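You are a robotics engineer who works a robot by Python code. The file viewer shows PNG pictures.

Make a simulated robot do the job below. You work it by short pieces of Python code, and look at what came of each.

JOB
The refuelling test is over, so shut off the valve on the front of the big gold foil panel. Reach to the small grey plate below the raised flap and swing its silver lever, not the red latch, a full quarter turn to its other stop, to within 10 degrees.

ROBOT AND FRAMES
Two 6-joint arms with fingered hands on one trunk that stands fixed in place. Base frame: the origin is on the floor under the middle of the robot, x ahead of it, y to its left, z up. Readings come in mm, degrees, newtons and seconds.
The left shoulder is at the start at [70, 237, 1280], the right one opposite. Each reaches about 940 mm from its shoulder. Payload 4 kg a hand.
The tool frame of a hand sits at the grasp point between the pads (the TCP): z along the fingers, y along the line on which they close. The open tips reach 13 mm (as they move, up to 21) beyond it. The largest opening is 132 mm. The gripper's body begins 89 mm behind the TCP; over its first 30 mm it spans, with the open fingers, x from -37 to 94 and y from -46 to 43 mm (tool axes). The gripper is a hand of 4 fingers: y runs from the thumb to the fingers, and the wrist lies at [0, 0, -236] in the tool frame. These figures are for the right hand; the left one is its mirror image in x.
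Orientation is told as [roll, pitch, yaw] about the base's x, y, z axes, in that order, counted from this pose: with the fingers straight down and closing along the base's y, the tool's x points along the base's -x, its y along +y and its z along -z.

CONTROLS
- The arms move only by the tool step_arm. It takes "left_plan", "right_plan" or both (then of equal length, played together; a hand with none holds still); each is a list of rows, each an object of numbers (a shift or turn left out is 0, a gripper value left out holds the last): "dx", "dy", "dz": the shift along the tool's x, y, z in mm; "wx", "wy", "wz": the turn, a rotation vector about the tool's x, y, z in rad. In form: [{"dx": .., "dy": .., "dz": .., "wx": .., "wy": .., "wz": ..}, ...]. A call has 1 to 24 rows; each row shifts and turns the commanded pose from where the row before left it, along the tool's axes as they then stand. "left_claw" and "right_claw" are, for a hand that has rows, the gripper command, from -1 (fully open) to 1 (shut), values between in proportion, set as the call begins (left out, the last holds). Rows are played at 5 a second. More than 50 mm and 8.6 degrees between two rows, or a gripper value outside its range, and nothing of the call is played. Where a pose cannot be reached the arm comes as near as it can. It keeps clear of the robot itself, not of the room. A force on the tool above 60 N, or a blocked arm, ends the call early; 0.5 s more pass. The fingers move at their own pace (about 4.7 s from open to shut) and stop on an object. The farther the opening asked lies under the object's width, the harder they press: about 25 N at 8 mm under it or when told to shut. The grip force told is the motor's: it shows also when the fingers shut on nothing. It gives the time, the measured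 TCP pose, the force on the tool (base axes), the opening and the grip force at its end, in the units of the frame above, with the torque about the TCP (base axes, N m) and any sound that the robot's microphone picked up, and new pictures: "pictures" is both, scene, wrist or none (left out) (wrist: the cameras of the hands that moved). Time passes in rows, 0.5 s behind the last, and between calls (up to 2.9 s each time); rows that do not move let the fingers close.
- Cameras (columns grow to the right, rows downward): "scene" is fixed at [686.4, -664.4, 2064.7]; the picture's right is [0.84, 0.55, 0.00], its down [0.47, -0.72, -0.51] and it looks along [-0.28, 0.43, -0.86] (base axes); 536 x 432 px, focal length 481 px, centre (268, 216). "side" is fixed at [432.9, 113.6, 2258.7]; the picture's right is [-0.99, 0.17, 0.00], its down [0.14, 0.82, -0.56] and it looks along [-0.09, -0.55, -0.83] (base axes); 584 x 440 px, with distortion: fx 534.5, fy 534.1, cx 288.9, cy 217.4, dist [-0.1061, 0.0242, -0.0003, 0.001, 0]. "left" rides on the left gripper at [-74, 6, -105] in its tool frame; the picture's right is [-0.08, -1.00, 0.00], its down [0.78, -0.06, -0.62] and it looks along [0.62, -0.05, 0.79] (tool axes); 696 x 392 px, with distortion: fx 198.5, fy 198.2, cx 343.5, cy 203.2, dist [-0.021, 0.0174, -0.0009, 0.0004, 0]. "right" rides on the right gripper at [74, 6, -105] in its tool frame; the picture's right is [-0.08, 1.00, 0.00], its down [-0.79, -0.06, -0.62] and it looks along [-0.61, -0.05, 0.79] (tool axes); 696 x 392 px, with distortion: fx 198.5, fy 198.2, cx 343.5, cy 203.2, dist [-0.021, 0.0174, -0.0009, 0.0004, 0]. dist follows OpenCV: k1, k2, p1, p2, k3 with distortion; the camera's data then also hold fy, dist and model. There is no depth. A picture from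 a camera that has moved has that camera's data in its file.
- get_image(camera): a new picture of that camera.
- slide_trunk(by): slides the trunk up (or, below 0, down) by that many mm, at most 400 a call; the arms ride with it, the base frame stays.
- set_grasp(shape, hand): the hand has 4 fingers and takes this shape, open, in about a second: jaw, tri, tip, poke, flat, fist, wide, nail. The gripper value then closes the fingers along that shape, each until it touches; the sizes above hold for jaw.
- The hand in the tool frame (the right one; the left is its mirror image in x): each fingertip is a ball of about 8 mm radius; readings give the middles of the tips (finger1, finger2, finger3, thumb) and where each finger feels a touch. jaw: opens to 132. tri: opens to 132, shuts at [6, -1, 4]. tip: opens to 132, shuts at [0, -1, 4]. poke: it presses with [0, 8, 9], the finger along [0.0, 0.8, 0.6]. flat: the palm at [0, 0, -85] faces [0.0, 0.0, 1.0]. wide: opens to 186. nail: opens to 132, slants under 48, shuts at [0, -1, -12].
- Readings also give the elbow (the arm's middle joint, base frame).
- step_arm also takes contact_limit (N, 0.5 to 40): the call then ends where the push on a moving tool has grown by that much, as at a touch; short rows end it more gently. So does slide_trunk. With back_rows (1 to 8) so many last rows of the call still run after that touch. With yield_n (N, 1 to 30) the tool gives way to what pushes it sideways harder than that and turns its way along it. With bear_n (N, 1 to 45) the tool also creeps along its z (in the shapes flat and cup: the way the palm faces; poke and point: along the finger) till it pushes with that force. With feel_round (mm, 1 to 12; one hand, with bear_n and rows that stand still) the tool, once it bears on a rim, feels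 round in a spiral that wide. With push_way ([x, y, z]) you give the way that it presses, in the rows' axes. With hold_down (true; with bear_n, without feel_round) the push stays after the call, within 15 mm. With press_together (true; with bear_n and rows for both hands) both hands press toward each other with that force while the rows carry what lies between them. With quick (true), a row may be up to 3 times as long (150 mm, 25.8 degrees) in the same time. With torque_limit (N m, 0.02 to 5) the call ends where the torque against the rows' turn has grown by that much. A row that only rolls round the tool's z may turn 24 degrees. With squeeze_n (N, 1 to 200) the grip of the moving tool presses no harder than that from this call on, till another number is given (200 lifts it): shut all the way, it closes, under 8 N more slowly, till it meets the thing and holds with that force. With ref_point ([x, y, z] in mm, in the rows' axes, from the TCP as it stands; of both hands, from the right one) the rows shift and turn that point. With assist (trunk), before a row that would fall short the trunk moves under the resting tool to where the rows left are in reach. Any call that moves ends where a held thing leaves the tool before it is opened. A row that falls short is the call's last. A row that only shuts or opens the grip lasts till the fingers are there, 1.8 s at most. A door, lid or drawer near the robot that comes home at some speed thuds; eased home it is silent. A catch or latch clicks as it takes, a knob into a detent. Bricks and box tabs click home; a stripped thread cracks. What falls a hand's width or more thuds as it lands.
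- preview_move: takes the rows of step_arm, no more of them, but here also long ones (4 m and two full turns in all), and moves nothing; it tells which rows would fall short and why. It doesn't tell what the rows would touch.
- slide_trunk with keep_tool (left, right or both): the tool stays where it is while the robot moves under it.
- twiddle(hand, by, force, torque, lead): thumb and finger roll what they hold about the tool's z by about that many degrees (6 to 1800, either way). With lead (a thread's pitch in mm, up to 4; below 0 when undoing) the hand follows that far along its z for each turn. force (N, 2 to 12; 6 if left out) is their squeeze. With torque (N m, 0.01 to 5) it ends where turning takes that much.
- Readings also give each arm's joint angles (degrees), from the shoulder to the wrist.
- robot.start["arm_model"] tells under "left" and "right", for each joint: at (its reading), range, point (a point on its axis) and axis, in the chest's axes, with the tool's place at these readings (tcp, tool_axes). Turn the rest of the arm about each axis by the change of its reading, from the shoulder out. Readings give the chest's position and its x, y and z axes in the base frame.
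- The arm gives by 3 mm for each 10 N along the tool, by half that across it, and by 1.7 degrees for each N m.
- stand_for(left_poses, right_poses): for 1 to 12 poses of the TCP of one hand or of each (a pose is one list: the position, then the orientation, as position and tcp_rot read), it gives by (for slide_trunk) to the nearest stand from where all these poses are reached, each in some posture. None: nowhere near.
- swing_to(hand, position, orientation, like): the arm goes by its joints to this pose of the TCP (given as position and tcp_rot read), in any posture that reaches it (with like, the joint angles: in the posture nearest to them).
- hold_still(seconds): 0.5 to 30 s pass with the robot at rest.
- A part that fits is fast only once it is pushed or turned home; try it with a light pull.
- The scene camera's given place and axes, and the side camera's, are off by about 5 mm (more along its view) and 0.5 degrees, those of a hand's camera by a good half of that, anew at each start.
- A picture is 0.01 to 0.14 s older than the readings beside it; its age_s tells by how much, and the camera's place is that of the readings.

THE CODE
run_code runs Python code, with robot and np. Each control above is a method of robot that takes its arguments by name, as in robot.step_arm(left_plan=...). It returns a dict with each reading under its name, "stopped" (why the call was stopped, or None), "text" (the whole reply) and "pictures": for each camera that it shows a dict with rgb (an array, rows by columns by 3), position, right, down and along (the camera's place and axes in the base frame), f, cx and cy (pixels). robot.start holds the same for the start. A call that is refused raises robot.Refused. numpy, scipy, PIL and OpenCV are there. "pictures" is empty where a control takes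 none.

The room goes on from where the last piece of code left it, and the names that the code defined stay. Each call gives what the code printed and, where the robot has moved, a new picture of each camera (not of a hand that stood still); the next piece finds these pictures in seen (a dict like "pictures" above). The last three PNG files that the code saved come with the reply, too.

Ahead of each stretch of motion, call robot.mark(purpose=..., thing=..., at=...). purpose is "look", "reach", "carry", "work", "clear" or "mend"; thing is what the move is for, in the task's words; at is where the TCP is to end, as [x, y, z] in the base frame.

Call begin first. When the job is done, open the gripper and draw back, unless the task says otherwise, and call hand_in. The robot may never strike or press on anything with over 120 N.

Request:
begin()

```text
The code runs in /workdir/runs/start0.
t: 0.0
left_position: [435.5, 370.8, 1231.1]
left_tcp_rot: [-0.1, 0.0, 0.0]
left_force: [0.2, -0.3, 0.2]
left_ft_torque: [0.01, -0.01, 0.0]
left_gripper_width: 131.8
left_finger_force: 0.1
left_shape: jaw
left_fingertips: [[-22.8, 74.3, 4.7], [-0.2, 74.0, 5.3], [23.3, 74.1, 4.9], [-0.2, -76.4, 3.8]]
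left_joint angles: [-2.6, 146.7, 0.0, 114.5, -36.4, 67.0, -75.7]
left_elbow: [111.7, 434.9, 1578.0]
right_position: [291.6, -434.4, 1404.6]
right_tcp_rot: [0.0, -0.1, 0.0]
right_force: [0.4, 0.6, 0.2]
right_ft_torque: [0.01, 0.02, 0.01]
right_gripper_width: 131.9
right_finger_force: 0.1
right_shape: jaw
right_fingertips: [[23.0, 73.8, 5.0], [-0.2, 73.7, 5.3], [-23.1, 74.8, 5.1], [-0.5, -74.8, 4.5]]
right_joint angles: [28.7, 136.8, 0.0, 106.9, -38.6, 105.9, 101.9]
right_elbow: [-31.2, -478.4, 1521.4]
trunk travel left (down, up): [-762.0, 178.0]
chest position: [0.1, 1.0, 1279.5]
chest axes: [[1.0, 0.0, -0.0002], [0.0, 1.0, 0.0], [0.0002, 0.0, 1.0]]
at 0 s; pictures: scene, right, left, side
```

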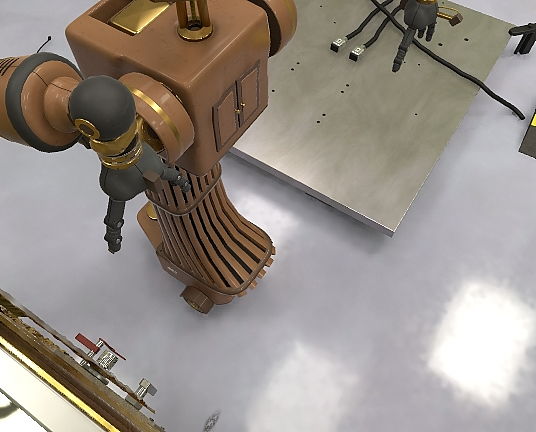

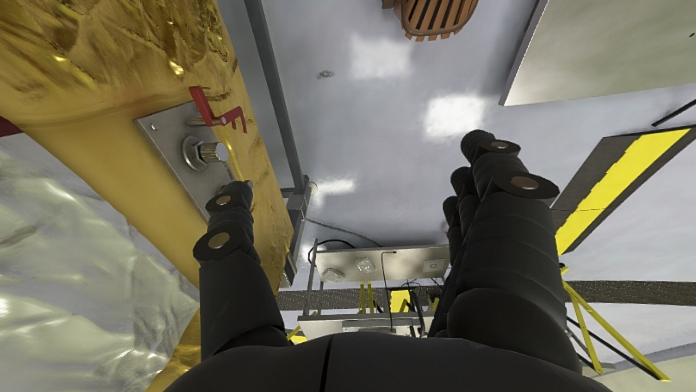

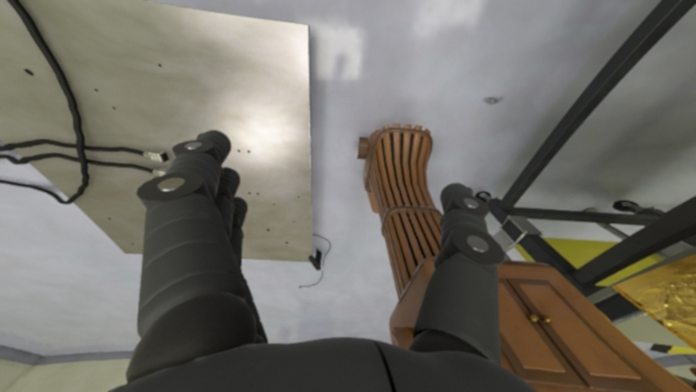

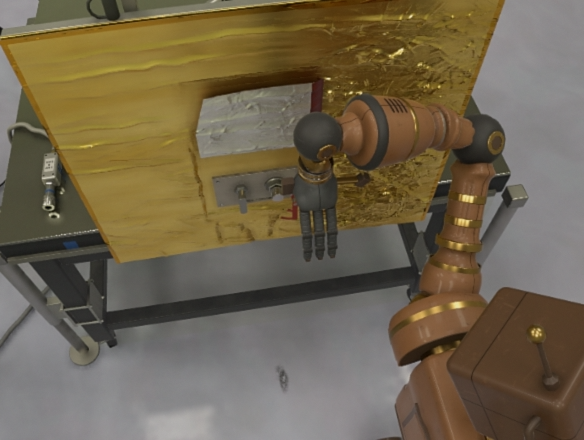

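```python
from PIL import Image
import cv2
S=robot.start
print(S.keys())
for k,v in S['pictures'].items():
    print(k,{a:b for a,b in v.items() if a!='rgb'})
print(S['arm_model'])
def crop(p,box,s,name):
    im=Image.fromarray(p['rgb'] if isinstance(p,dict) else p).crop(box)
    im=im.resize((im.width*s,im.height*s),Image.BICUBIC); im.save(name)
P=S['pictures']
crop(P['side'],(190,140,350,260),7,'a.png')
crop(P['scene'],(50,310,190,430),8,'b.png')
crop(P['right'],(120,70,280,240),6,'c.png')
```

```text
dict_keys(['stopped', 'text', 't', 'left_position', 'left_tcp_rot', 'left_force', 'left_ft_torque', 'left_gripper_width', 'left_finger_force', 'left_shape', 'left_fingertips', 'left_joint angles', 'left_elbow', 'right_position', 'right_tcp_rot', 'right_force', 'right_ft_torque', 'right_gripper_width', 'right_finger_force', 'right_shape', 'right_fingertips', 'right_joint angles', 'right_elbow', 'trunk travel left (down, up)', 'chest position', 'chest axes', 'pictures', 'arm_model'])
scene {'position': array([ 686.4, -664.4, 2064.7]), 'right': array([0.8375, 0.5465, 0.    ]), 'down': array([ 0.4688, -0.7185, -0.5138]), 'along': array([-0.2808,  0.4303, -0.8579]), 'f': 480.7, 'cx': 268.0, 'cy': 216.0, 'age_s': 0.045}
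right {'position': array([ 216.5, -428.5, 1511.3]), 'right': array([ 7.630e-02,  9.971e-01, -5.000e-04]), 'down': array([ 0.7851, -0.0597,  0.6165]), 'along': array([ 0.6147, -0.0474, -0.7874]), 'f': 198.5, 'cx': 343.5, 'cy': 203.2, 'fy': 198.2, 'dist': array([-0.021 ,  0.0174, -0.0009,  0.0004,  0.    ]), 'model': 'radial', 'age_s': 0.021}
left {'position': array([ 509. ,  376. , 1336.1]), 'right': array([ 0.0767, -0.9971,  0.0021]), 'down': array([-0.7856, -0.0592,  0.6158]), 'along': array([-0.6139, -0.0488, -0.7879]), 'f': 198.5, 'cx': 343.5, 'cy': 203.2, 'fy': 198.2, 'dist': array([-0.021 ,  0.0174, -0.0009,  0.0004,  0.    ]), 'model': 'radial', 'age_s': 0.051}
side {'position': array([ 432.9,  113.6, 2258.7]), 'right': array([-0.9859,  0.1671,  0.    ]), 'down': array([ 0.1386,  0.8181, -0.5581]), 'along': array([-0.0933, -0.5503, -0.8298]), 'f': 534.5, 'cx': 288.9, 'cy': 217.4, 'fy': 534.1, 'dist': array([-0.1061,  0.0242, -0.0003,  0.001 ,  0.    ]), 'model': 'radial', 'age_s': 0.035}
{'left': {'at': [-2.64, 146.67, 0.0, 114.55, -36.44, 67.02, -75.71], 'range': [[-66.0, 170.0], [-23.0, 147.0], [0.0, 0.0], [2.0, 144.0], [-164.0, 164.0], [-115.0, 115.0], [-172.0, 172.0]], 'point': [[69.7, 163.8, 0.3], [69.7, 236.7, 0.3], [73.8, 295.8, 90.0], [114.7, 433.6, 298.0], [226.3, 424.3, 278.7], [433.7, 371.3, 188.5], [433.8, 371.2, 133.5]], 'axis': [[0.0, -1.0, 0.0], [0.999, 0.0, -0.0458], [0.0, 0.0, 0.0], [-0.0251, 0.8356, -0.5488], [-0.8928, 0.2282, 0.3884], [0.2469, 0.969, -0.0018], [-0.0017, 0.0023, 1.0]], 'slides': [False, False, False, False, False, False, False], 'tcp': [434.1, 370.7, -47.9], 'tool_axes': [[-1.0, 0.0, -0.0017], [0.0, 1.0, -0.0023], [0.0017, -0.0023, -1.0]]}, 'right': {'at': [28.69, 136.85, 0.0, 106.88, -38.59, 105.88, 101.92], 'range': [[-66.0, 170.0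], [-23.0, 147.0], [0.0, 0.0], [2.0, 144.0], [-164.0, 164.0], [-115.0, 115.0], [-172.0, 172.0]], 'point': [[69.7, -163.8, 0.3], [69.7, -236.7, 0.3], [32.0, -310.3, 69.1], [-28.4, -481.9, 244.6], [71.9, -480.6, 298.0], [290.5, -434.5, 361.6], [290.5, -434.5, 306.6]], 'axis': [[0.0, -1.0, 0.0], [-0.8771, 0.0, -0.4803], [0.0, 0.0, 0.0], [-0.3285, 0.7295, 0.5999], [0.9411, 0.1986, 0.2737], [-0.2065, 0.9784, 0.0001], [0.0001, 0.0001, -1.0]], 'slides': [False, False, False, False, False, False, False], 'tcp': [290.5, -434.5, 125.3], 'tool_axes': [[-1.0, 0.0, -0.0001], [0.0, 1.0, 0.0001], [0.0001, 0.0001, -1.0]]}}
at 0 s; pictures: a.png, b.png, c.png
```

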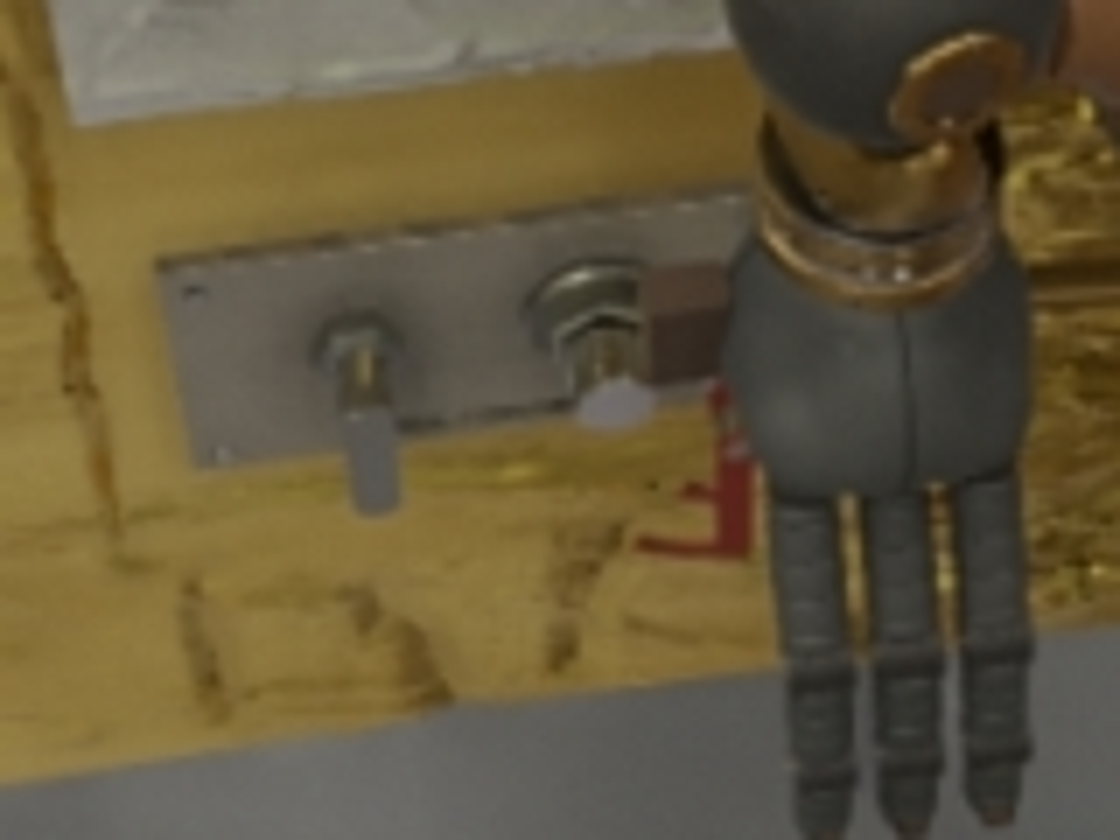

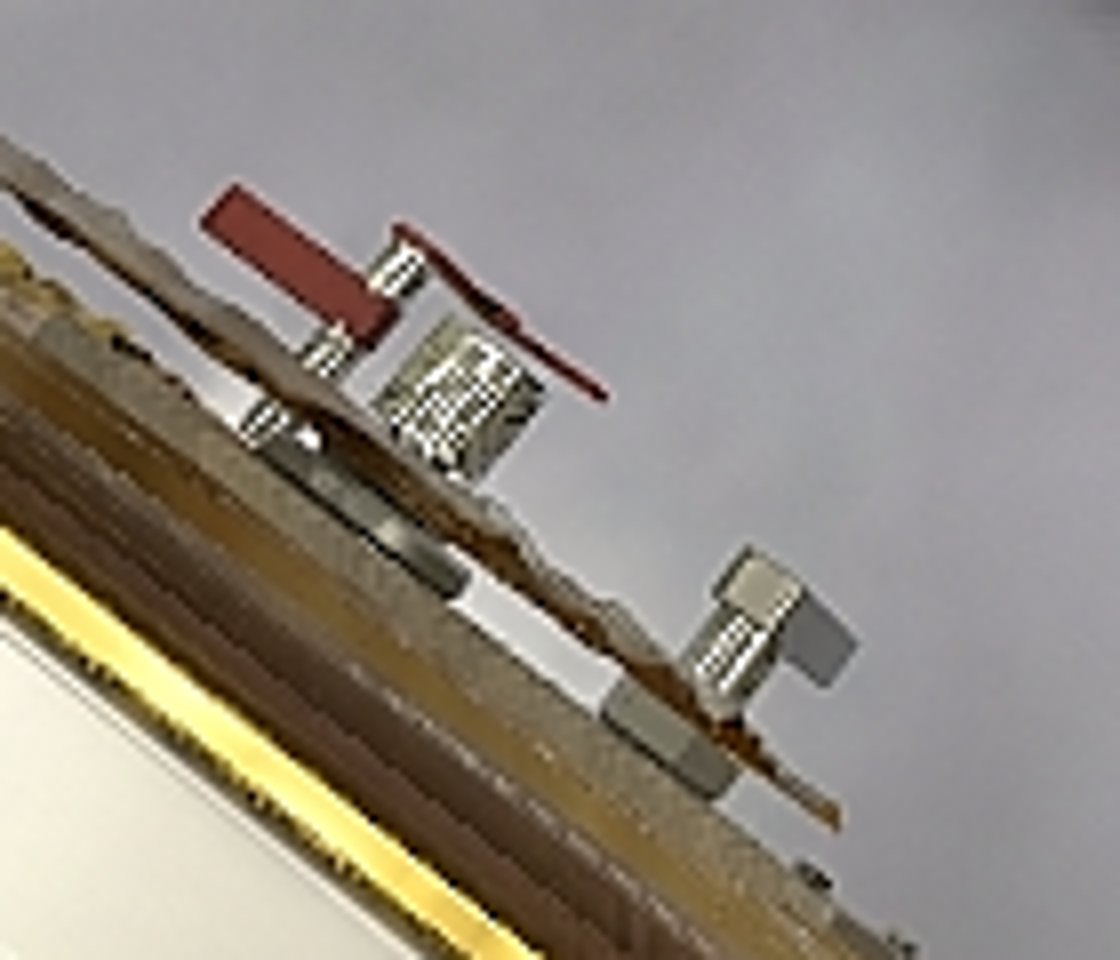

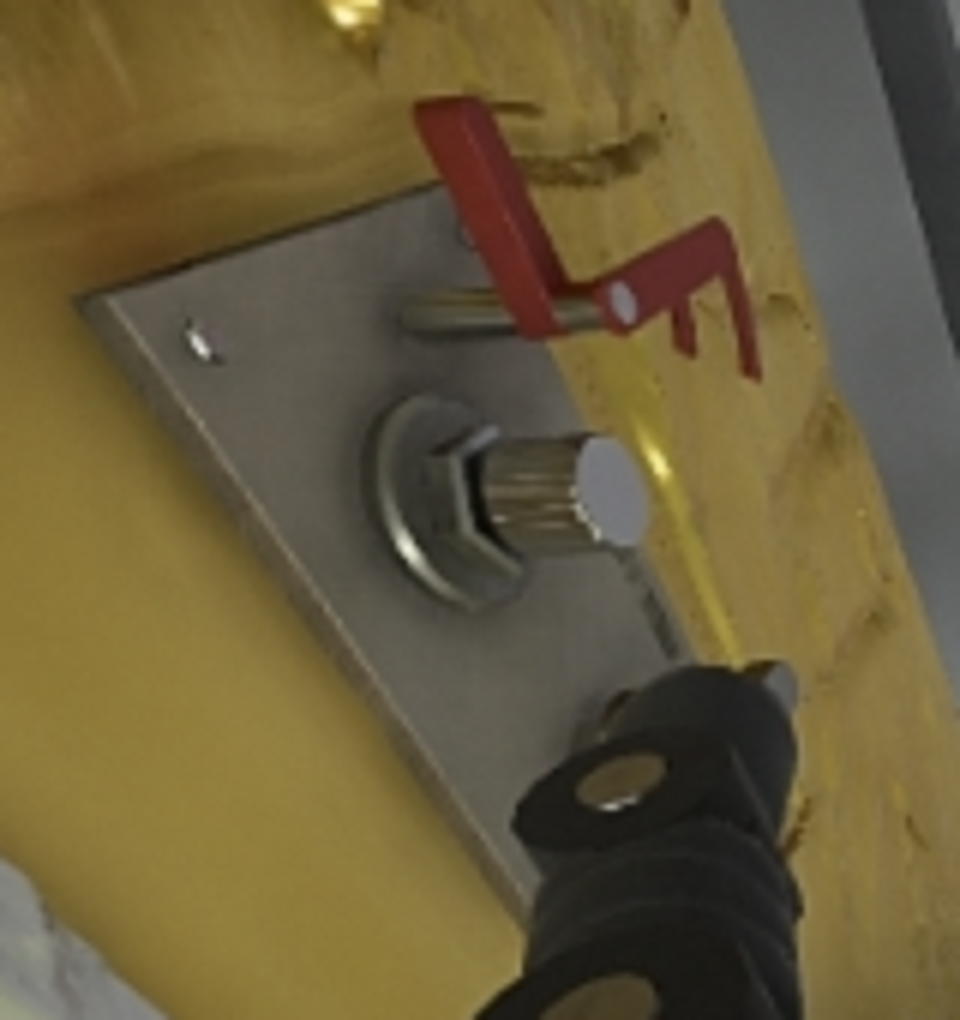

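```python
def K(p): return np.array([[p['f'],0,p['cx']],[0,p.get('fy',p['f']),p['cy']],[0,0,1.]])
def ray(p,uv):
    d=p.get('dist',np.zeros(5))
    n=cv2.undistortPointsIter(np.array([[uv]],float),K(p),np.array(d,float),None,None,(3,100,1e-9))[0,0]
    v=n[0]*p['right']+n[1]*p['down']+p['along']
    return np.array(p['position'],float),v/np.linalg.norm(v)
def proj(p,X):
    X=np.atleast_2d(np.array(X,float))-p['position']
    c=np.stack([X@p['right'],X@p['down'],X@p['along']],1)
    uv,_=cv2.projectPoints(c,np.zeros(3),np.zeros(3),K(p),np.array(p.get('dist',np.zeros(5)),float))
    return uv[:,0]
def tri(obs):
    A=np.zeros((3,3));b=np.zeros(3);rs=[ray(p,uv) for p,uv in obs]
    for o,d in rs:
        M=np.eye(3)-np.outer(d,d);A+=M;b+=M@o
    X=np.linalg.solve(A,b)
    return X.round(1),[round(float(np.linalg.norm(np.cross(X-o,d))),1) for o,d in rs]
sd=lambda x,y:(P['side'],(190+x/7-.5,140+y/7-.5))
sc=lambda x,y:(P['scene'],(50+x/8-.5,310+y/8-.5))
rt=lambda x,y:(P['right'],(120+x/6-.5,70+y/6-.5))
print('cap',tri([sd(615,403),sc(500,350),rt(612,490)]))
print('red tip',tri([sd(637,545),sc(606,398),rt(752,378)]))
print('red corner',tri([sd(750,555),rt(722,218)]))
print('lever top',tri([sd(368,408),sc(775,565)]))
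print('lever tip',tri([sd(374,515),sc(845,635),rt(785,685)]))
print('lever tip',tri([sd(374,515),sc(845,635)]))
print('cap base',tri([sd(592,315),rt(440,500)]))
imgs={c:[robot.get_image(camera=c) for i in range(6)] for c in ['side','scene','right']}
print(imgs['side'][0].keys())
```

```text
cap (array([ 332.1, -628.5, 1222.4]), [6.6, 5.2, 5.7])
red tip (array([ 328.3, -619.5, 1147.9]), [6.0, 5.9, 5.3])
red corner (array([ 285. , -624.9, 1125.8]), [4.9, 4.9])
lever top (array([ 420.5, -628.4, 1247.4]), [2.8, 2.8])
lever tip (array([ 419.7, -631.4, 1175.2]), [4.2, 5.2, 4.1])
lever tip (array([ 423. , -628.6, 1184.6]), [2.8, 2.8])
cap base (array([ 333.9, -691.2, 1200.1]), [0.7, 0.7])
dict_keys(['stopped', 'text', 'taken', 'pictures'])
at 0 s; pictures: none, as the robot has not moved
```

```python
def avg(c,n=8):
    L=[robot.get_image(camera=c)['pictures'][c] for i in range(n)]
    p=dict(L[0]);p['rgb']=np.mean([l['rgb'].astype(float) for l in L],0).round().astype(np.uint8);return p
P={c:avg(c) for c in ['side','scene','right']}
P0=dict(P)
def crop(p,box,s,name,g=1.0):
    a=p['rgb'] if isinstance(p,dict) else p
    a=(255*(a/255.)**g).astype(np.uint8)
    im=Image.fromarray(a).crop(box)
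    im=im.resize((im.width*s,im.height*s),Image.LANCZOS); im.save(name)
crop(P['side'],(205,165,305,230),12,'a.png',.8)
crop(P['side'],(0,0,584,440),2,'b.png')
crop(P['right'],(0,0,696,392),2,'c.png')
```

```text
at 0 s; pictures: a.png, b.png, c.png
```

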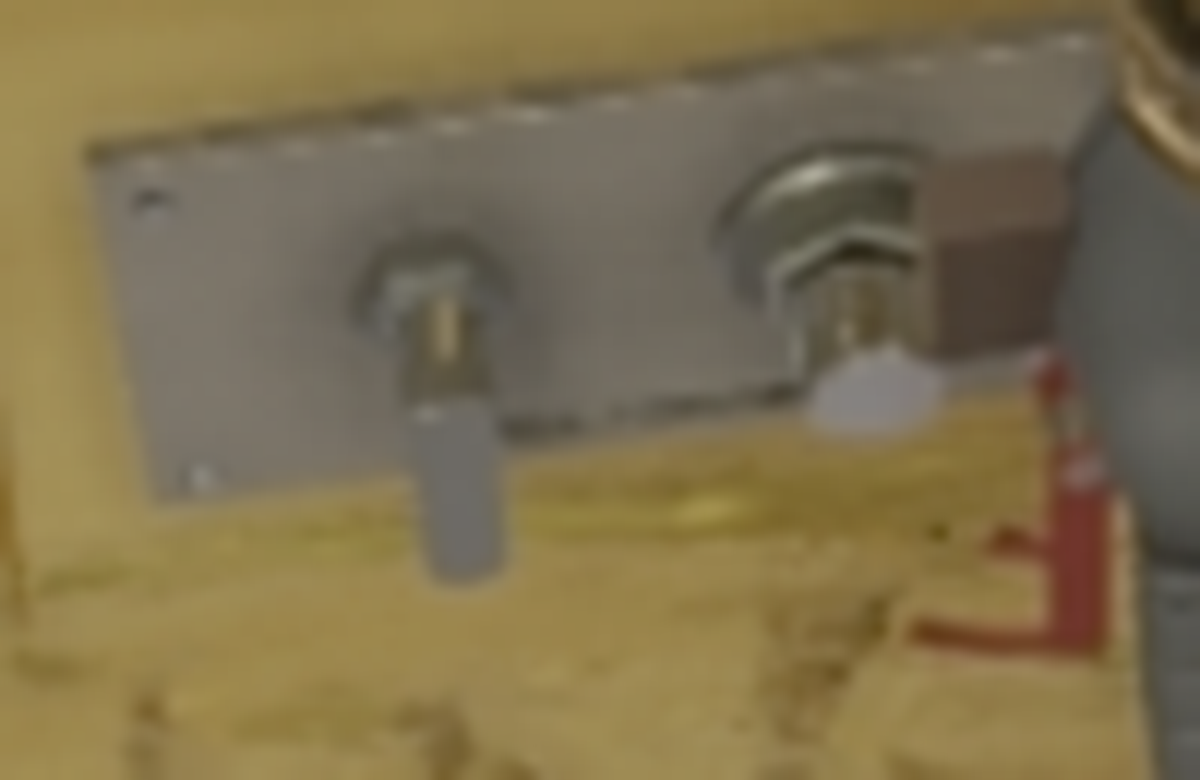

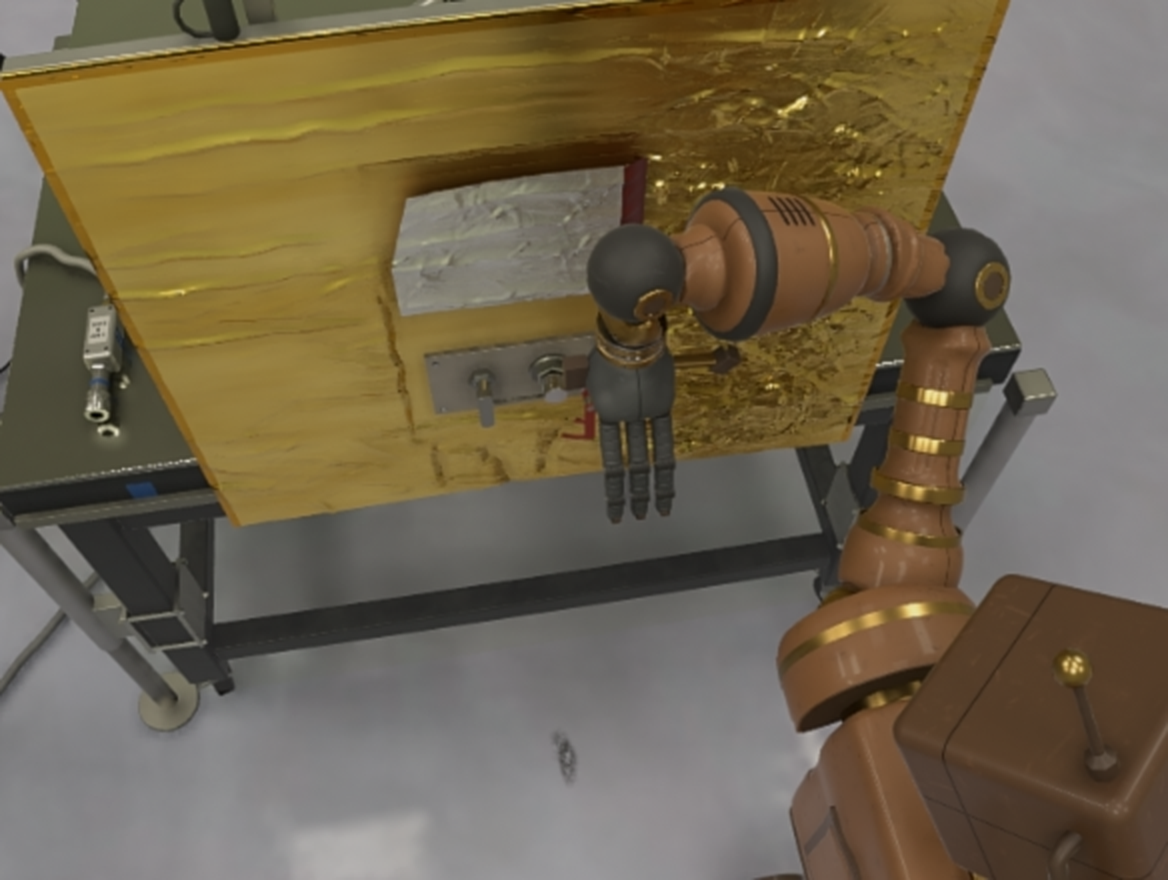

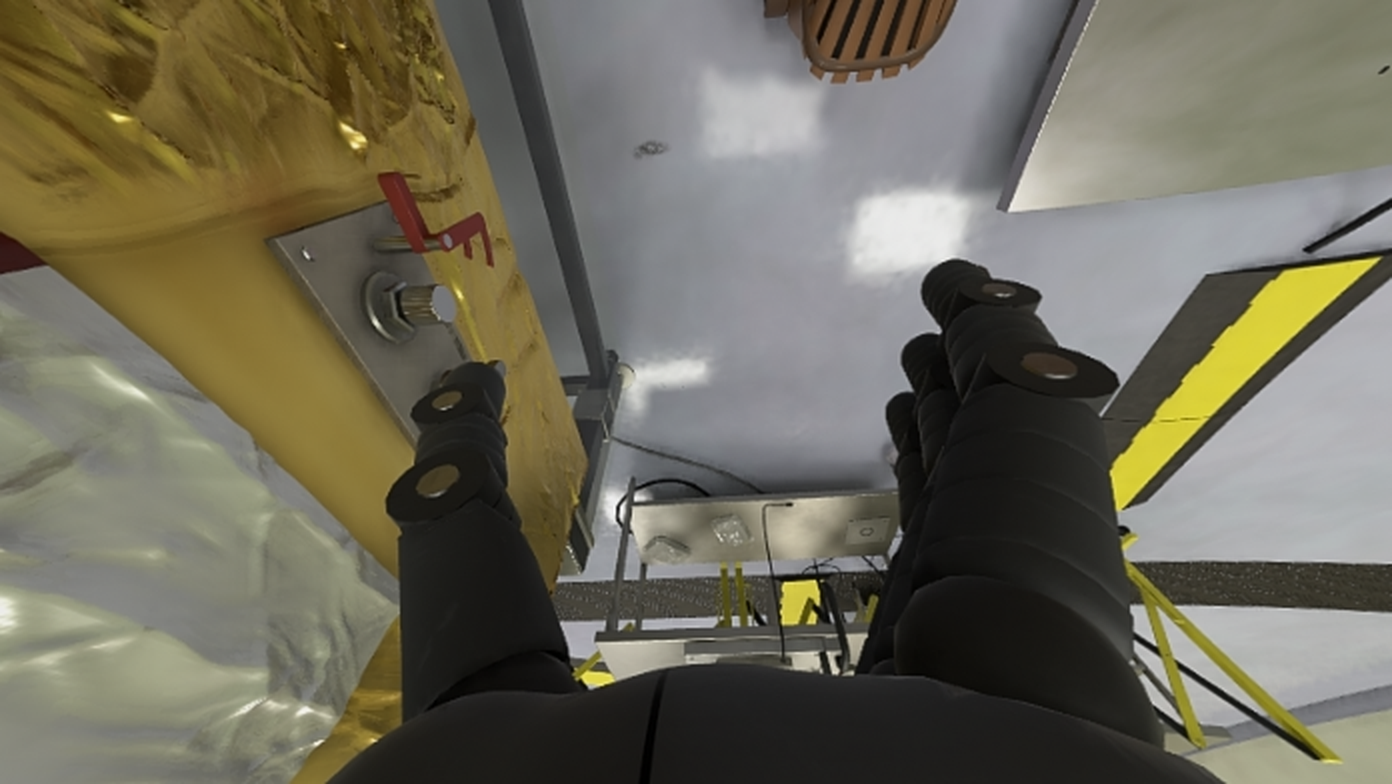

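```python
def hit(p,uv,n,c):
    o,d=ray(p,uv);n=np.array(n,float);return o+d*(c-o@n)/(d@n)
def hd(p,a,b,z=1000):
    A=hit(p,a,[0,0,1],z);B=hit(p,b,[0,0,1],z);d=B-A;return A.round(),B.round(),np.degrees(np.arctan2(d[1],d[0]))
print(hd(P['side'],(424,220),(120,262)))
print(hd(P['side'],(205+1100/12,165+35/12),(205+90/12,165+160/12),1250))
print(hd(P['side'],(350,0),(2,39),1750))
print(hd(P['scene'],(50,310+525/8),(50+545/8,310+960/8),1750))
print(hd(P['right'],(120+110/6,70+295/6),(120+535/6,70+900/6),1250))
sd=lambda x,y:(P['side'],(205+x/12-.5,165+y/12-.5))
print('cap',tri([sd(876,395),rt(612,490)]))
print('cap base',tri([sd(835,240),rt(440,500)]))
print('red tip',tri([sd(912,632),rt(752,378)]))
print('red tip2',tri([sd(985,545),rt(688,355)]))
print('red pivot',tri([sd(1082,468),rt(622,302)]))
print('red corner',tri([sd(1108,650),rt(722,218)]))
for y in (-690,-700):
  for n,uv in dict(tl=(90,160),bl=(160,505),stem=(432,292),capb=(830,235)).items():
    print(y,n,hit(*sd(*uv),[0,1,0],y).round(1))
for y in (-630,-640,-650):
  for n,uv in dict(top=(452,405),tip=(468,585),l=(418,490),r=(503,485),cap=(876,395)).items():
    print(y,n,hit(*sd(*uv),[0,1,0],y).round(1))
# check the cameras on the hand's tips
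from scipy.spatial.transform import Rotation as Rot
R0=np.diag([-1.,1,-1])
def RM(rpy): return Rot.from_euler('xyz',rpy,degrees=True).as_matrix()@R0
def RPY(R): return Rot.from_matrix(R@R0.T).as_euler('xyz',degrees=True)
T=np.array(S['right_position'])+np.array(S['right_fingertips'])@RM(S['right_tcp_rot']).T
def show(p,box,s,name,pts=None,g=1):
    crop(p,box,s,name,g)
    if pts is not None:
        a=cv2.imread(name)
        for u,v in proj(p,pts):
            cv2.circle(a,(int((u+.5-box[0])*s),int((v+.5-box[1])*s)),3,(0,255,0),-1)
        cv2.imwrite(name,a)
show(P['side'],(285,210,355,275),12,'a.png',T,.7)
show(P['scene'],(90,160,210,265),8,'b.png',T,.7)
crop(P['scene'],(110,365,170,420),16,'c.png')
```

```text
(array([ -86., -648., 1000.]), array([ 769., -654., 1000.]), np.float64(-0.3762494294323931))
(array([ 277., -695., 1250.]), array([ 481., -697., 1250.]), np.float64(-0.6723604527728068))
(array([ 207., -626., 1750.]), array([ 763., -631., 1750.]), np.float64(-0.48684604860030495))
(array([ 532., -682., 1750.]), array([ 590., -682., 1750.]), np.float64(-0.18654591912151436))
(array([ 267., -691., 1250.]), array([ 441., -689., 1250.]), np.float64(0.6683300311508098))
cap (array([ 332.4, -639.7, 1209.2]), [4.1, 4.1])
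cap base (array([ 333.9, -691.1, 1200.1]), [0.7, 0.7])
red tip (array([ 326.9, -625.7, 1142. ]), [4.8, 4.8])
red tip2 (array([ 311.3, -628.1, 1167.3]), [4.4, 4.4])
red pivot (array([ 291. , -628.4, 1188.6]), [5.0, 5.0])
red corner (array([ 284.7, -624. , 1127.6]), [4.9, 4.9])
-690 tl [ 481.9 -690.  1261.4]
-690 bl [ 481.  -690.  1142.3]
-690 stem [ 418.  -690.  1203.6]
-690 capb [ 335.  -690.  1204.7]
-700 tl [ 482.5 -700.  1249. ]
-700 bl [ 481.6 -700.  1128.4]
-700 stem [ 417.8 -700.  1190.5]
-700 capb [ 333.8 -700.  1191.6]
-630 top [ 417.9 -630.  1245.5]
-630 tip [ 419.2 -630.  1183.5]
-630 l [ 426.7 -630.  1218.8]
-630 r [ 409.8 -630.  1216.5]
-630 cap [ 334.4 -630.  1229.6]
-640 top [ 417.7 -640.  1231.9]
-640 tip [ 419. -640. 1169.]
-640 l [ 426.6 -640.  1204.8]
-640 r [ 409.5 -640.  1202.5]
-640 cap [ 333.  -640.  1215.7]
-650 top [ 417.5 -650.  1218.2]
-650 tip [ 418.8 -650.  1154.6]
-650 l [ 426.5 -650.  1190.8]
-650 r [ 409.2 -650.  1188.5]
-650 cap [ 331.7 -650.  1201.9]
at 0 s; pictures: a.png, b.png, c.png
```

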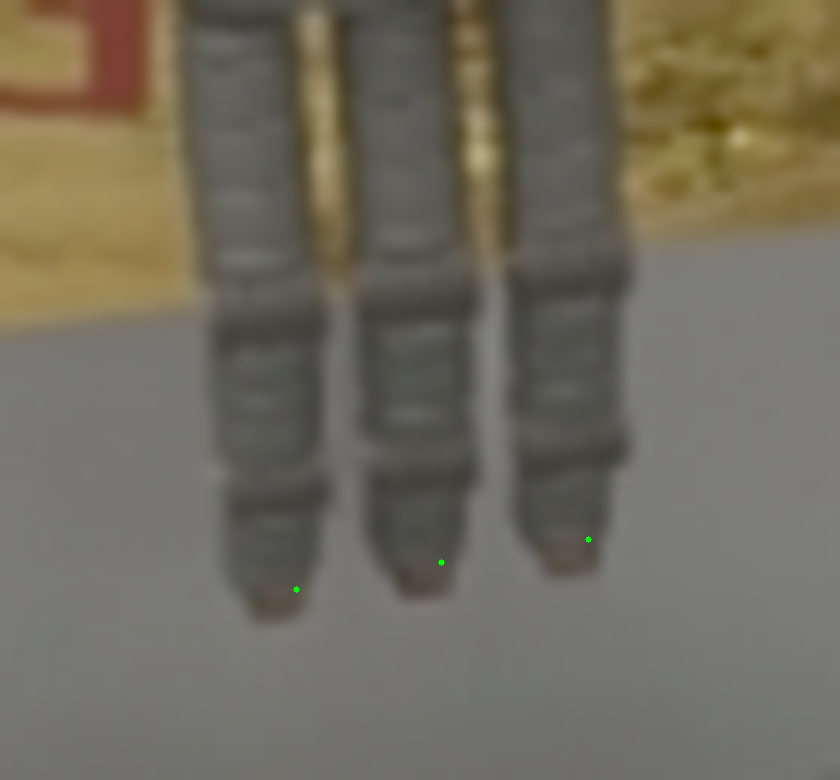

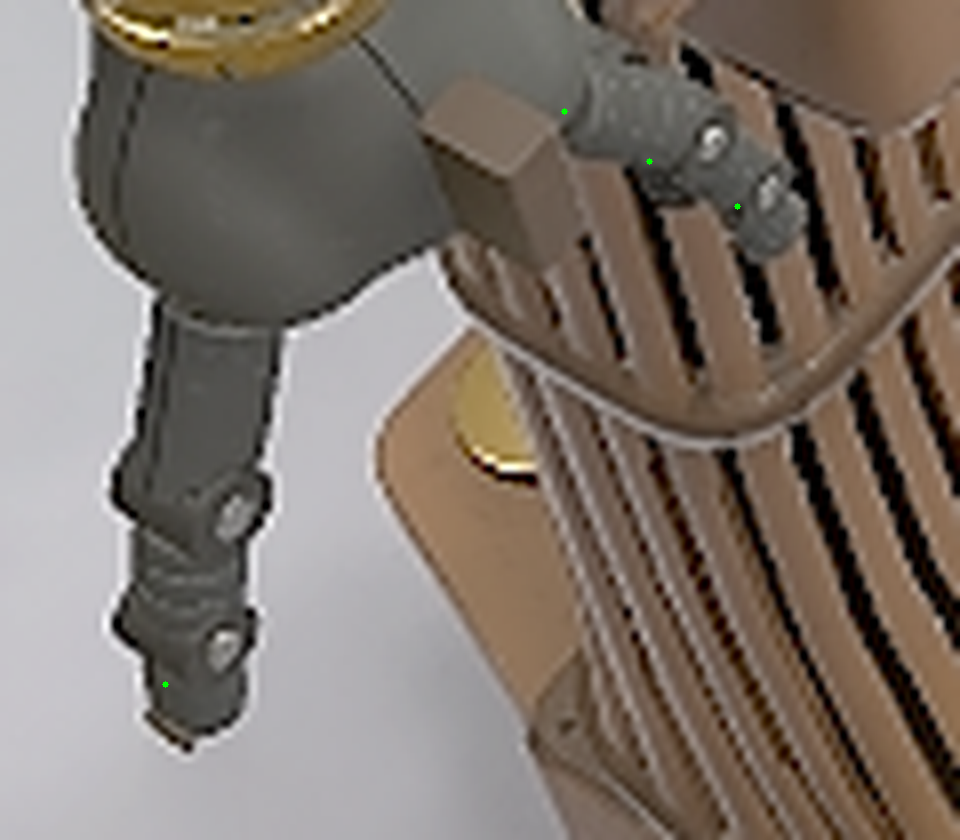

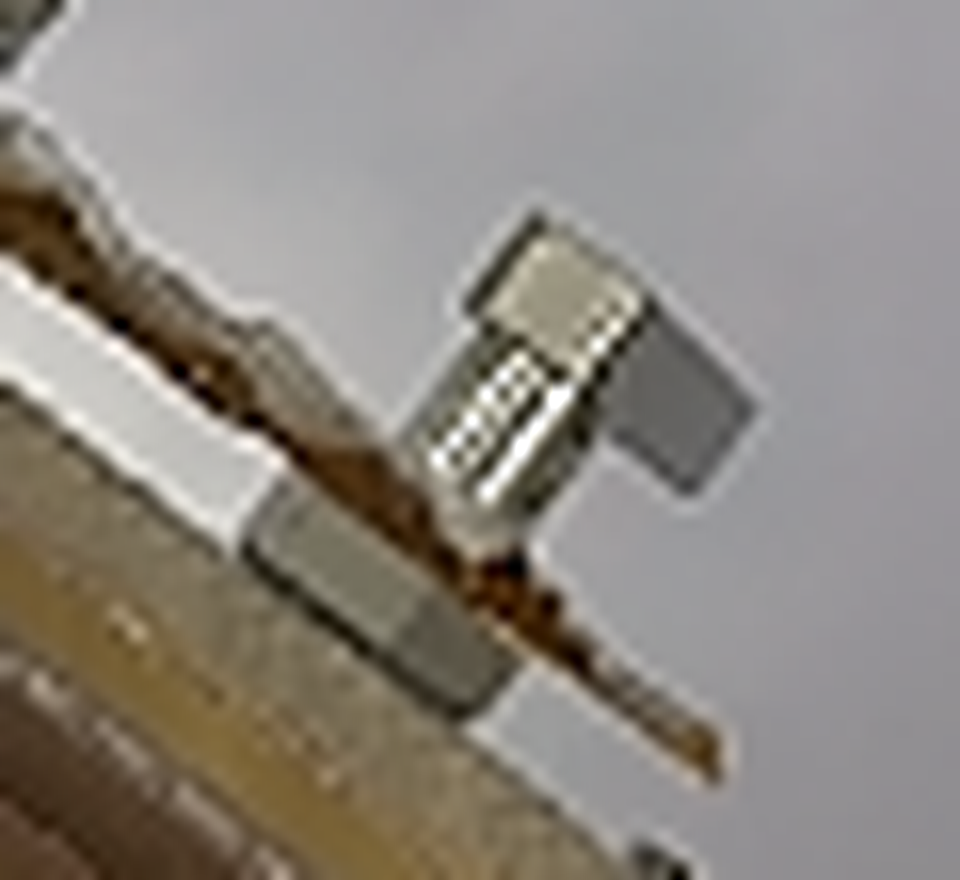

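```python
sd=lambda x,y:(P['side'],(205+x/12-.5+1.9,165+y/12-.5+0.3))
sc=lambda x,y:(P['scene'],(50+x/8-.5-4,310+y/8-.5-1.5))
sc2=lambda x,y:(P['scene'],(110+x/16-.5-4,365+y/16-.5-1.5))
print('cap',tri([sd(876,395),sc(500,350),rt(612,490)]))
print('red tip',tri([sd(912,632),sc(606,398),rt(752,378)]))
print('lever top',tri([sd(452,405),sc2(590,255)]))
print('lever tip+x',tri([sd(428,575),sc2(760,410)]))
AM=S['arm_model']['right']
CH=np.array(S['chest position'])
def fk(q,ch=CH):
    R=np.eye(3);t=np.zeros(3);pts=[]
    for i in range(7):
        a=np.array(AM['axis'][i]);p=np.array(AM['point'][i])
        pts.append(R@p+t+ch)
        if np.linalg.norm(a)<.5: continue
        Ri=Rot.from_rotvec(a/np.linalg.norm(a)*np.radians(q[i]-AM['at'][i])).as_matrix()
        t=R@(p-Ri@p)+t;R=R@Ri
    return R@np.array(AM['tcp'])+t+ch,R@np.array(AM['tool_axes']).T,np.array(pts)
from scipy.optimize import least_squares
idx=[0,1,3,4,5,6];rg=np.array(AM['range'])[idx]
def ik(p,R,q0,ch=CH):
    def f(x):
        q=np.zeros(7);q[idx]=x;pp,RR,_=fk(q,ch)
        return np.r_[pp-p,200*Rot.from_matrix(RR@R.T).as_rotvec()]
    r=least_squares(f,np.clip(np.array(q0)[idx],rg[:,0]+.01,rg[:,1]-.01),bounds=(rg[:,0],rg[:,1]))
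    q=np.zeros(7);q[idx]=r.x;return q,np.linalg.norm(r.fun)
Rup=np.array([[0,0,1],[-1,0,0],[0,-1,0]],float).T
Rz=lambda d:Rot.from_euler('z',d,degrees=True).as_matrix()
rng=np.random.default_rng(0)
np.set_printoptions(suppress=True,precision=2,linewidth=150)
for nm,p,R in [('pre up',[415,-570,1180],Rup),('up',[415,-645,1180],Rup),('up cw',[450,-645,1215],Rup@Rz(90)),('up ccw',[380,-645,1215],Rup@Rz(-90)),('down',[415,-645,1180],Rup@Rz(180))]:
    sols=[]
    for k in range(25):
        q0=np.zeros(7);q0[idx]=rng.uniform(rg[:,0],rg[:,1])
        q,e=ik(np.array(p),R,q0)
        if e<1 and not any(np.abs(q-s).max()<2 for s in sols): sols.append(q)
    print(nm)
    for s in sols: print('  ',s.round(),fk(s)[2][3].round())
```

```text
cap (array([ 328.1, -627.6, 1224.4]), [4.0, 1.3, 3.3])
red tip (array([ 324.3, -618.8, 1151.1]), [3.9, 1.9, 3.2])
lever top (array([ 414.3, -629.7, 1243.1]), [0.8, 0.8])
lever tip+x (array([ 422.7, -629.5, 1187. ]), [0.3, 0.3])
pre up
   [  9.  33.   0. 126. 117. 109. -41.] [ 148. -429.  987.]
   [ -41.  147.    0.  126. -118.  109.   73.] [ 291. -431. 1485.]
   [   9.   33.    0.  126.  -63. -109.  139.] [ 148. -429.  987.]
   [ -41.  147.    0.  126.   62. -109. -107.] [ 291. -431. 1485.]
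up
up cw
   [  15.   47.    0.  116.  -46. -109. -123.] [ 162. -499. 1053.]
   [ -34.  133.    0.  116. -134.  109.  143.] [ 232. -499. 1463.]
   [ 15.  47.   0. 116. 134. 109.  57.] [ 162. -499. 1053.]
   [ -34.  133.    0.  116.   46. -109.  -37.] [ 232. -499. 1463.]
up ccw
down
at 0 s; pictures: none, as the robot has not moved
```

```python
for dz in (170,100,50,0,-50,-100,-150,-200,-300,-400):
    ch=CH+[0,0,dz];print('trunk',dz)
    for q0 in ([-41,140,0,126,-118,109,73],[9,33,0,126,117,109,-41]):
        for nm,p,R in [('pre',[414,-570,1200],Rup),('up',[414,-635,1200],Rup),('cw',[450,-635,1235],Rup@Rz(90)),('ccw',[380,-635,1235],Rup@Rz(-90))]:
            q,e=ik(np.array(p),R,q0,ch)
            print('   ',nm,q.round(),round(e,1),fk(q,ch)[2][3].round())
print(RPY(Rup))
print(robot.stand_for(right_poses=[[414,-570,1200,*RPY(Rup)],[414,-635,1200,*RPY(Rup)],[450,-635,1235,*RPY(Rup@Rz(90))]]))
```

```text
trunk 170
    pre [ -64.  147.    0.  119. -124.  102.   88.] 30.4 [ 354. -431. 1554.]
    up [ -66.  143.    0.  110. -126.  101.   82.] 3.9 [ 343. -453. 1537.]
    cw [ -62.  145.    0.  107. -123.  100.  167.] 0.0 [ 346. -439. 1559.]
    ccw [ -58.  133.    0.  119. -134.  111.  -11.] 0.0 [ 293. -499. 1551.]
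    pre [ -3.  23.   0. 113. 111.  99. -19.] 0.0 [  83. -376. 1119.]
    up [ -5.  37.   0. 109. 125. 101. -11.] 0.0 [  77. -449. 1160.]
    cw [  3.  35.   0. 107. 123. 100.  72.] 0.0 [ 118. -439. 1157.]
    ccw [-11.  47.   0. 119. 134. 111. -99.] 0.0 [  53. -499. 1205.]
trunk 100
    pre [ -54.  147.    0.  123. -120.  106.   82.] 13.7 [ 331. -431. 1531.]
    up [ -53.  136.    0.  117. -131.  108.   73.] 0.0 [ 293. -486. 1509.]
    cw [ -49.  140.    0.  113. -128.  105.  157.] 0.0 [ 298. -466. 1535.]
    ccw [ -44.  127.    0.  122. -136.  115.  -24.] 13.2 [ 241. -522. 1514.]
    pre [  1.  28.   0. 121. 114. 104. -29.] 0.0 [ 107. -403. 1063.]
    up [ -2.  44.   0. 117. 131. 108. -18.] 0.0 [  92. -486. 1122.]
    cw [  8.  40.   0. 113. 128. 105.  64.] 0.0 [ 137. -466. 1112.]
    ccw [  -7.   53.    0.  122.  136.  115. -105.] 13.2 [  76. -522. 1162.]
trunk 50
    pre [ -46.  147.    0.  125. -119.  108.   77.] 4.6 [ 308. -431. 1516.]
    up [ -42.  130.    0.  120. -136.  113.   63.] 0.0 [ 248. -511. 1478.]
    cw [ -40.  137.    0.  116. -130.  108.  150.] 0.0 [ 261. -482. 1509.]
    ccw [ -34.  127.    0.  123. -133.  115.  -32.] 27.2 [ 218. -520. 1492.]
    pre [  6.  31.   0. 125. 116. 107. -36.] 0.0 [ 131. -421. 1027.]
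    up [  1.  50.   0. 120. 136. 113. -22.] 0.0 [ 105. -511. 1101.]
    cw [ 12.  43.   0. 116. 130. 108.  59.] 0.0 [ 155. -482. 1082.]
    ccw [   0.   53.    0.  123.  133.  115. -114.] 27.2 [ 102. -520. 1112.]
trunk 0
    pre [ -37.  146.    0.  127. -118.  110.   70.] 0.0 [ 276. -435. 1497.]
    up [ -32.  127.    0.  122. -138.  115.   54.] 4.6 [ 212. -522. 1445.]
    cw [ -31.  134.    0.  118. -132.  109.  141.] 0.0 [ 226. -492. 1477.]
    ccw [ -25.  128.    0.  123. -131.  115.  -40.] 35.7 [ 191. -519. 1466.]
    pre [ 11.  34.   0. 127. 118. 110. -44.] 0.0 [ 159. -435.  994.]
    up [  6.  53.   0. 122. 138. 115. -27.] 4.6 [ 125. -522. 1069.]
    cw [ 18.  46.   0. 118. 132. 109.  52.] 0.0 [ 176. -492. 1051.]
    ccw [   8.   52.    0.  123.  131.  115. -123.] 35.7 [ 133. -519. 1067.]
trunk -50
    pre [ -28.  144.    0.  129. -119.  111.   62.] 0.0 [ 236. -444. 1472.]
    up [ -24.  127.    0.  122. -136.  115.   45.] 10.7 [ 185. -522. 1414.]
    cw [ -23.  134.    0.  118. -133.  110.  134.] 0.0 [ 196. -495. 1444.]
    ccw [ -15.  128.    0.  123. -130.  115.  -49.] 38.1 [ 159. -518. 1434.]
    pre [ 18.  36.   0. 129. 119. 111. -52.] 0.0 [ 192. -444.  963.]
    up [ 14.  53.   0. 122. 136. 115. -35.] 10.7 [ 151. -522. 1028.]
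    cw [ 25.  46.   0. 118. 133. 110.  45.] 0.0 [ 202. -495. 1019.]
    ccw [  17.   52.    0.  123.  130.  115. -132.] 38.2 [ 166. -518. 1028.]
trunk -100
    pre [ -20.  144.    0.  129. -119.  111.   53.] 0.0 [ 199. -445. 1443.]
    up [ -15.  127.    0.  122. -136.  115.   37.] 11.3 [ 157. -522. 1379.]
    cw [ -17.  135.    0.  117. -132.  109.  126.] 0.0 [ 171. -491. 1412.]
    ccw [  -7.  128.    0.  123. -131.  115.  -59.] 34.4 [ 126. -519. 1394.]
    pre [ 27.  36.   0. 129. 119. 112. -60.] 0.0 [ 228. -445.  934.]
    up [ 22.  53.   0. 122. 136. 115. -44.] 11.3 [ 180. -522.  992.]
    cw [ 33.  45.   0. 117. 132. 109.  37.] 0.0 [ 233. -491.  986.]
    ccw [  27.   52.    0.  123.  131.  115. -141.] 34.4 [ 197. -519.  998.]
trunk -150
    pre [ -13.  146.    0.  128. -118.  110.   45.] 0.0 [ 165. -438. 1412.]
    up [  -8.  127.    0.  122. -137.  115.   29.] 6.2 [ 130. -522. 1339.]
    cw [ -11.  137.    0.  115. -130.  107.  120.] 0.0 [ 151. -479. 1382.]
    ccw [   1.  127.    0.  123. -133.  115.  -68.] 24.7 [  96. -521. 1348.]
    pre [ 36.  34.   0. 128. 118. 110. -68.] 0.0 [ 268. -438.  908.]
    up [ 31.  53.   0. 122. 137. 115. -52.] 6.2 [ 207. -522.  961.]
    cw [ 42.  43.   0. 115. 130. 107.  29.] 0.0 [ 269. -479.  955.]
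    ccw [  36.   53.    0.  123.  133.  115. -150.] 24.7 [ 223. -521.  973.]
trunk -200
    pre [  -6.  147.    0.  126. -118.  108.   37.] 3.1 [ 133. -431. 1375.]
    up [  -2.  129.    0.  121. -137.  114.   23.] 0.0 [ 108. -515. 1303.]
    cw [  -7.  141.    0.  112. -127.  104.  114.] 0.0 [ 134. -463. 1352.]
    ccw [   8.  127.    0.  122. -137.  115.  -76.] 9.6 [  72. -522. 1297.]
    pre [ 45.  32.   0. 125. 117. 108. -76.] 0.0 [ 308. -424.  887.]
    up [ 40.  51.   0. 121. 137. 114. -61.] 0.0 [ 239. -515.  929.]
    cw [ 51.  39.   0. 112. 127. 104.  21.] 0.0 [ 306. -463.  930.]
    ccw [  45.   53.    0.  122.  137.  115. -157.] 9.7 [ 245. -522.  951.]
trunk -300
    pre [   5.  147.    0.  121. -122.  104.   21.] 22.8 [  73. -431. 1282.]
    up [   4.  140.    0.  113. -127.  104.   14.] 0.0 [  82. -465. 1257.]
    cw [  -1.  147.    0.  104. -123.   97.  103.] 6.0 [ 105. -431. 1280.]
    ccw [  12.  139.    0.  114. -129.  106.  -83.] 0.0 [  45. -472. 1250.]
    pre [ 64.  25.   0. 117. 113. 101. -88.] 0.0 [ 375. -387.  863.]
    up [ 61.  40.   0. 113. 127. 104. -79.] 0.0 [ 327. -465.  875.]
    cw [ 70.  31.   0. 103. 121.  97.   9.] 0.0 [ 368. -422.  903.]
    ccw [  65.   43.    0.  115.  131.  106. -172.] 8.8 [ 320. -482.  899.]
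trunk -400
    pre [  13.  147.    0.  115. -128.   97.    7.] 50.7 [  32. -431. 1180.]
    up [   8.  147.    0.  103. -124.   95.    3.] 12.4 [  60. -431. 1182.]
    cw [   6.  147.    0.   98. -128.   89.   91.] 38.3 [  71. -431. 1182.]
    ccw [  14.  147.    0.  103. -124.   95.  -93.] 13.2 [  30. -431. 1179.]
    pre [ 81.  19.   0. 104. 108.  94. -94.] 0.0 [ 410. -351.  857.]
    up [ 80.  30.   0. 100. 119.  95. -89.] 0.0 [ 382. -413.  859.]
    cw [ 87.  24.   0.  88. 114.  89.   4.] 0.0 [ 398. -382.  896.]
    ccw [  85.   29.    0.   96.  115.   91. -172.] 36.7 [ 384. -411.  881.]
solution.py:74: UserWarning: Gimbal lock detected. Setting third angle to zero since it is not possible to uniquely determine all angles.
[-90.  90.   0.]
{'stopped': None, 'text': 'by: 100.0', 'by': 100.0, 'pictures': {}}
at 0 s; pictures: scene, side
```

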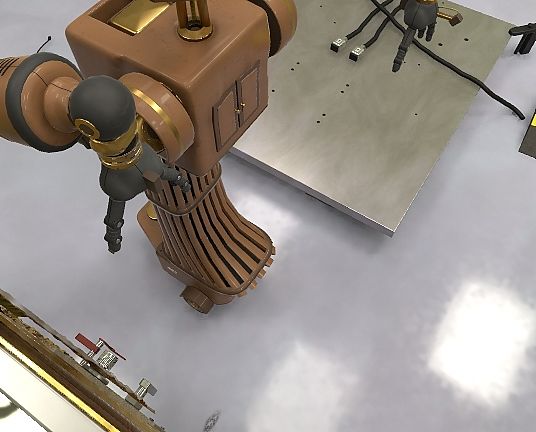

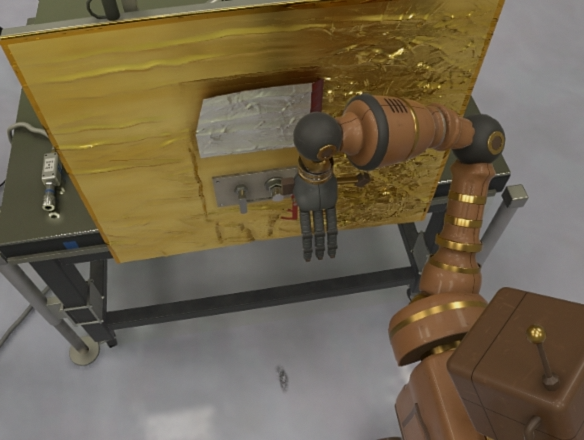

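```python
import warnings;warnings.filterwarnings('ignore')
Ry=lambda d:Rot.from_euler('y',d,degrees=True).as_matrix()
piv=np.array([414,-635,1233.])
for dz in (0,80,100):
  ch=CH+[0,0,dz]
  for lean in (-30,-15,0,15,30):
    R=Rup@Ry(lean);out=[]
    q0=[-41,140,0,126,-118,109,73]
    for a,yy in ((0,45),(-90,0),(-45,0),(0,0),(45,0),(90,0),(90,50)):
        G=Ry(-a)
        q,e=ik(piv+G@[0,yy,-35],G@R,q0,ch)
        out.append(f"{a},{yy}:{q[0]:.0f}/{q[1]:.0f}/{q[5]:.0f}/{q[6]:.0f}/e{e:.0f}")
    print(dz,lean,R[:,2],' '.join(out))
print(Ry(-90)@Rup-Rup@Rz(90))
```

```text
0 -30 [ 0.   -0.87 -0.5 ] 0,45:-13/127/98/43/e0 -90,0:-38/141/115/-32/e15 -45,0:-25/133/106/3/e0 0,0:-6/110/107/29/e0 45,0:2/90/110/53/e27 90,0:-17/110/108/117/e46 90,50:-18/113/111/122/e25
0 -15 [ 0.   -0.97 -0.26] 0,45:-24/134/103/56/e0 -90,0:-31/135/115/-34/e20 -45,0:-25/126/114/5/e0 0,0:-19/118/110/42/e0 45,0:-14/106/111/73/e0 90,0:-18/109/112/119/e5 90,50:-26/128/112/139/e0
0 0 [ 0. -1.  0.] 0,45:-36/140/112/66/e0 -90,0:-25/128/115/-40/e36 -45,0:-30/127/115/8/e25 0,0:-33/127/115/54/e4 45,0:-34/132/111/100/e0 90,0:-31/134/110/142/e0 90,50:-34/147/106/151/e0
0 15 [ 0.   -0.97  0.26] 0,45:-46/147/115/72/e27 -90,0:-18/115/115/-54/e58 -45,0:-34/126/115/7/e57 0,0:-45/138/115/64/e35 45,0:-47/143/115/108/e1 90,0:-40/145/108/145/e0 90,50:-36/147/108/149/e27
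0 30 [ 0.   -0.87  0.5 ] 0,45:-49/147/115/71/e73 -90,0:-14/105/115/-66/e83 -45,0:-34/118/115/-2/e86 0,0:-53/143/115/68/e72 45,0:-54/147/115/108/e30 90,0:-45/147/110/142/e14 90,50:-40/147/111/147/e47
80 -30 [ 0.   -0.87 -0.5 ] 0,45:-26/127/94/54/e0 -90,0:-50/142/111/-23/e0 -45,0:-37/134/99/13/e0 0,0:-19/110/101/40/e0 45,0:-14/91/105/65/e22 90,0:-37/118/108/139/e40 90,50:-39/122/112/143/e20
80 -15 [ 0.   -0.97 -0.26] 0,45:-39/138/98/68/e0 -90,0:-44/135/114/-22/e0 -45,0:-40/131/106/19/e0 0,0:-35/124/103/57/e0 45,0:-33/117/105/95/e0 90,0:-36/117/111/138/e0 90,50:-43/135/110/156/e0
80 0 [ 0. -1.  0.] 0,45:-52/145/107/78/e0 -90,0:-40/127/115/-27/e20 -45,0:-45/127/115/21/e4 0,0:-49/134/110/69/e0 45,0:-50/138/106/113/e0 90,0:-46/138/106/155/e0 90,50:-47/147/105/161/e9
80 15 [ 0.   -0.97  0.26] 0,45:-61/147/115/82/e15 -90,0:-32/108/115/-48/e43 -45,0:-52/130/115/24/e39 0,0:-61/141/115/77/e14 45,0:-61/147/110/118/e0 90,0:-52/147/103/154/e2 90,50:-47/147/104/158/e35
80 30 [ 0.   -0.87  0.5 ] 0,45:-64/147/115/81/e61 -90,0:-36/112/115/-43/e72 -45,0:-52/122/115/14/e71 0,0:-66/145/115/78/e53 45,0:-66/147/115/117/e23 90,0:-54/147/105/150/e23 90,50:-49/147/105/155/e55
100 -30 [ 0.   -0.87 -0.5 ] 0,45:-30/128/92/57/e0 -90,0:-53/143/109/-21/e0 -45,0:-40/135/97/15/e0 0,0:-24/112/98/44/e0 45,0:-18/93/103/70/e19 90,0:-42/120/108/144/e38 90,50:-44/124/112/148/e18
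100 -15 [ 0.   -0.97 -0.26] 0,45:-43/140/97/72/e0 -90,0:-48/136/112/-19/e0 -45,0:-44/133/104/22/e0 0,0:-40/127/101/61/e0 45,0:-38/121/103/101/e0 90,0:-42/121/110/145/e0 90,50:-47/138/109/160/e0
100 0 [ 0. -1.  0.] 0,45:-56/147/106/81/e0 -90,0:-44/127/115/-24/e13 -45,0:-49/128/114/25/e0 0,0:-53/136/108/73/e0 45,0:-53/140/105/116/e0 90,0:-50/140/105/158/e0 90,50:-49/147/104/164/e12
100 15 [ 0.   -0.97  0.26] 0,45:-64/147/115/84/e15 -90,0:-37/109/115/-43/e37 -45,0:-56/131/115/28/e32 0,0:-65/142/115/80/e7 45,0:-63/147/109/120/e6 90,0:-54/147/102/156/e5 90,50:-49/147/103/160/e38
100 30 [ 0.   -0.87  0.5 ] 0,45:-66/147/115/83/e60 -90,0:-41/114/115/-38/e68 -45,0:-57/123/115/18/e66 0,0:-66/144/115/79/e53 45,0:-66/147/114/119/e32 90,0:-56/147/104/152/e26 90,50:-51/147/104/156/e58
[[0. 0. 0.]
 [0. 0. 0.]
 [0. 0. 0.]]
at 0 s; pictures: none, as the robot has not moved
```

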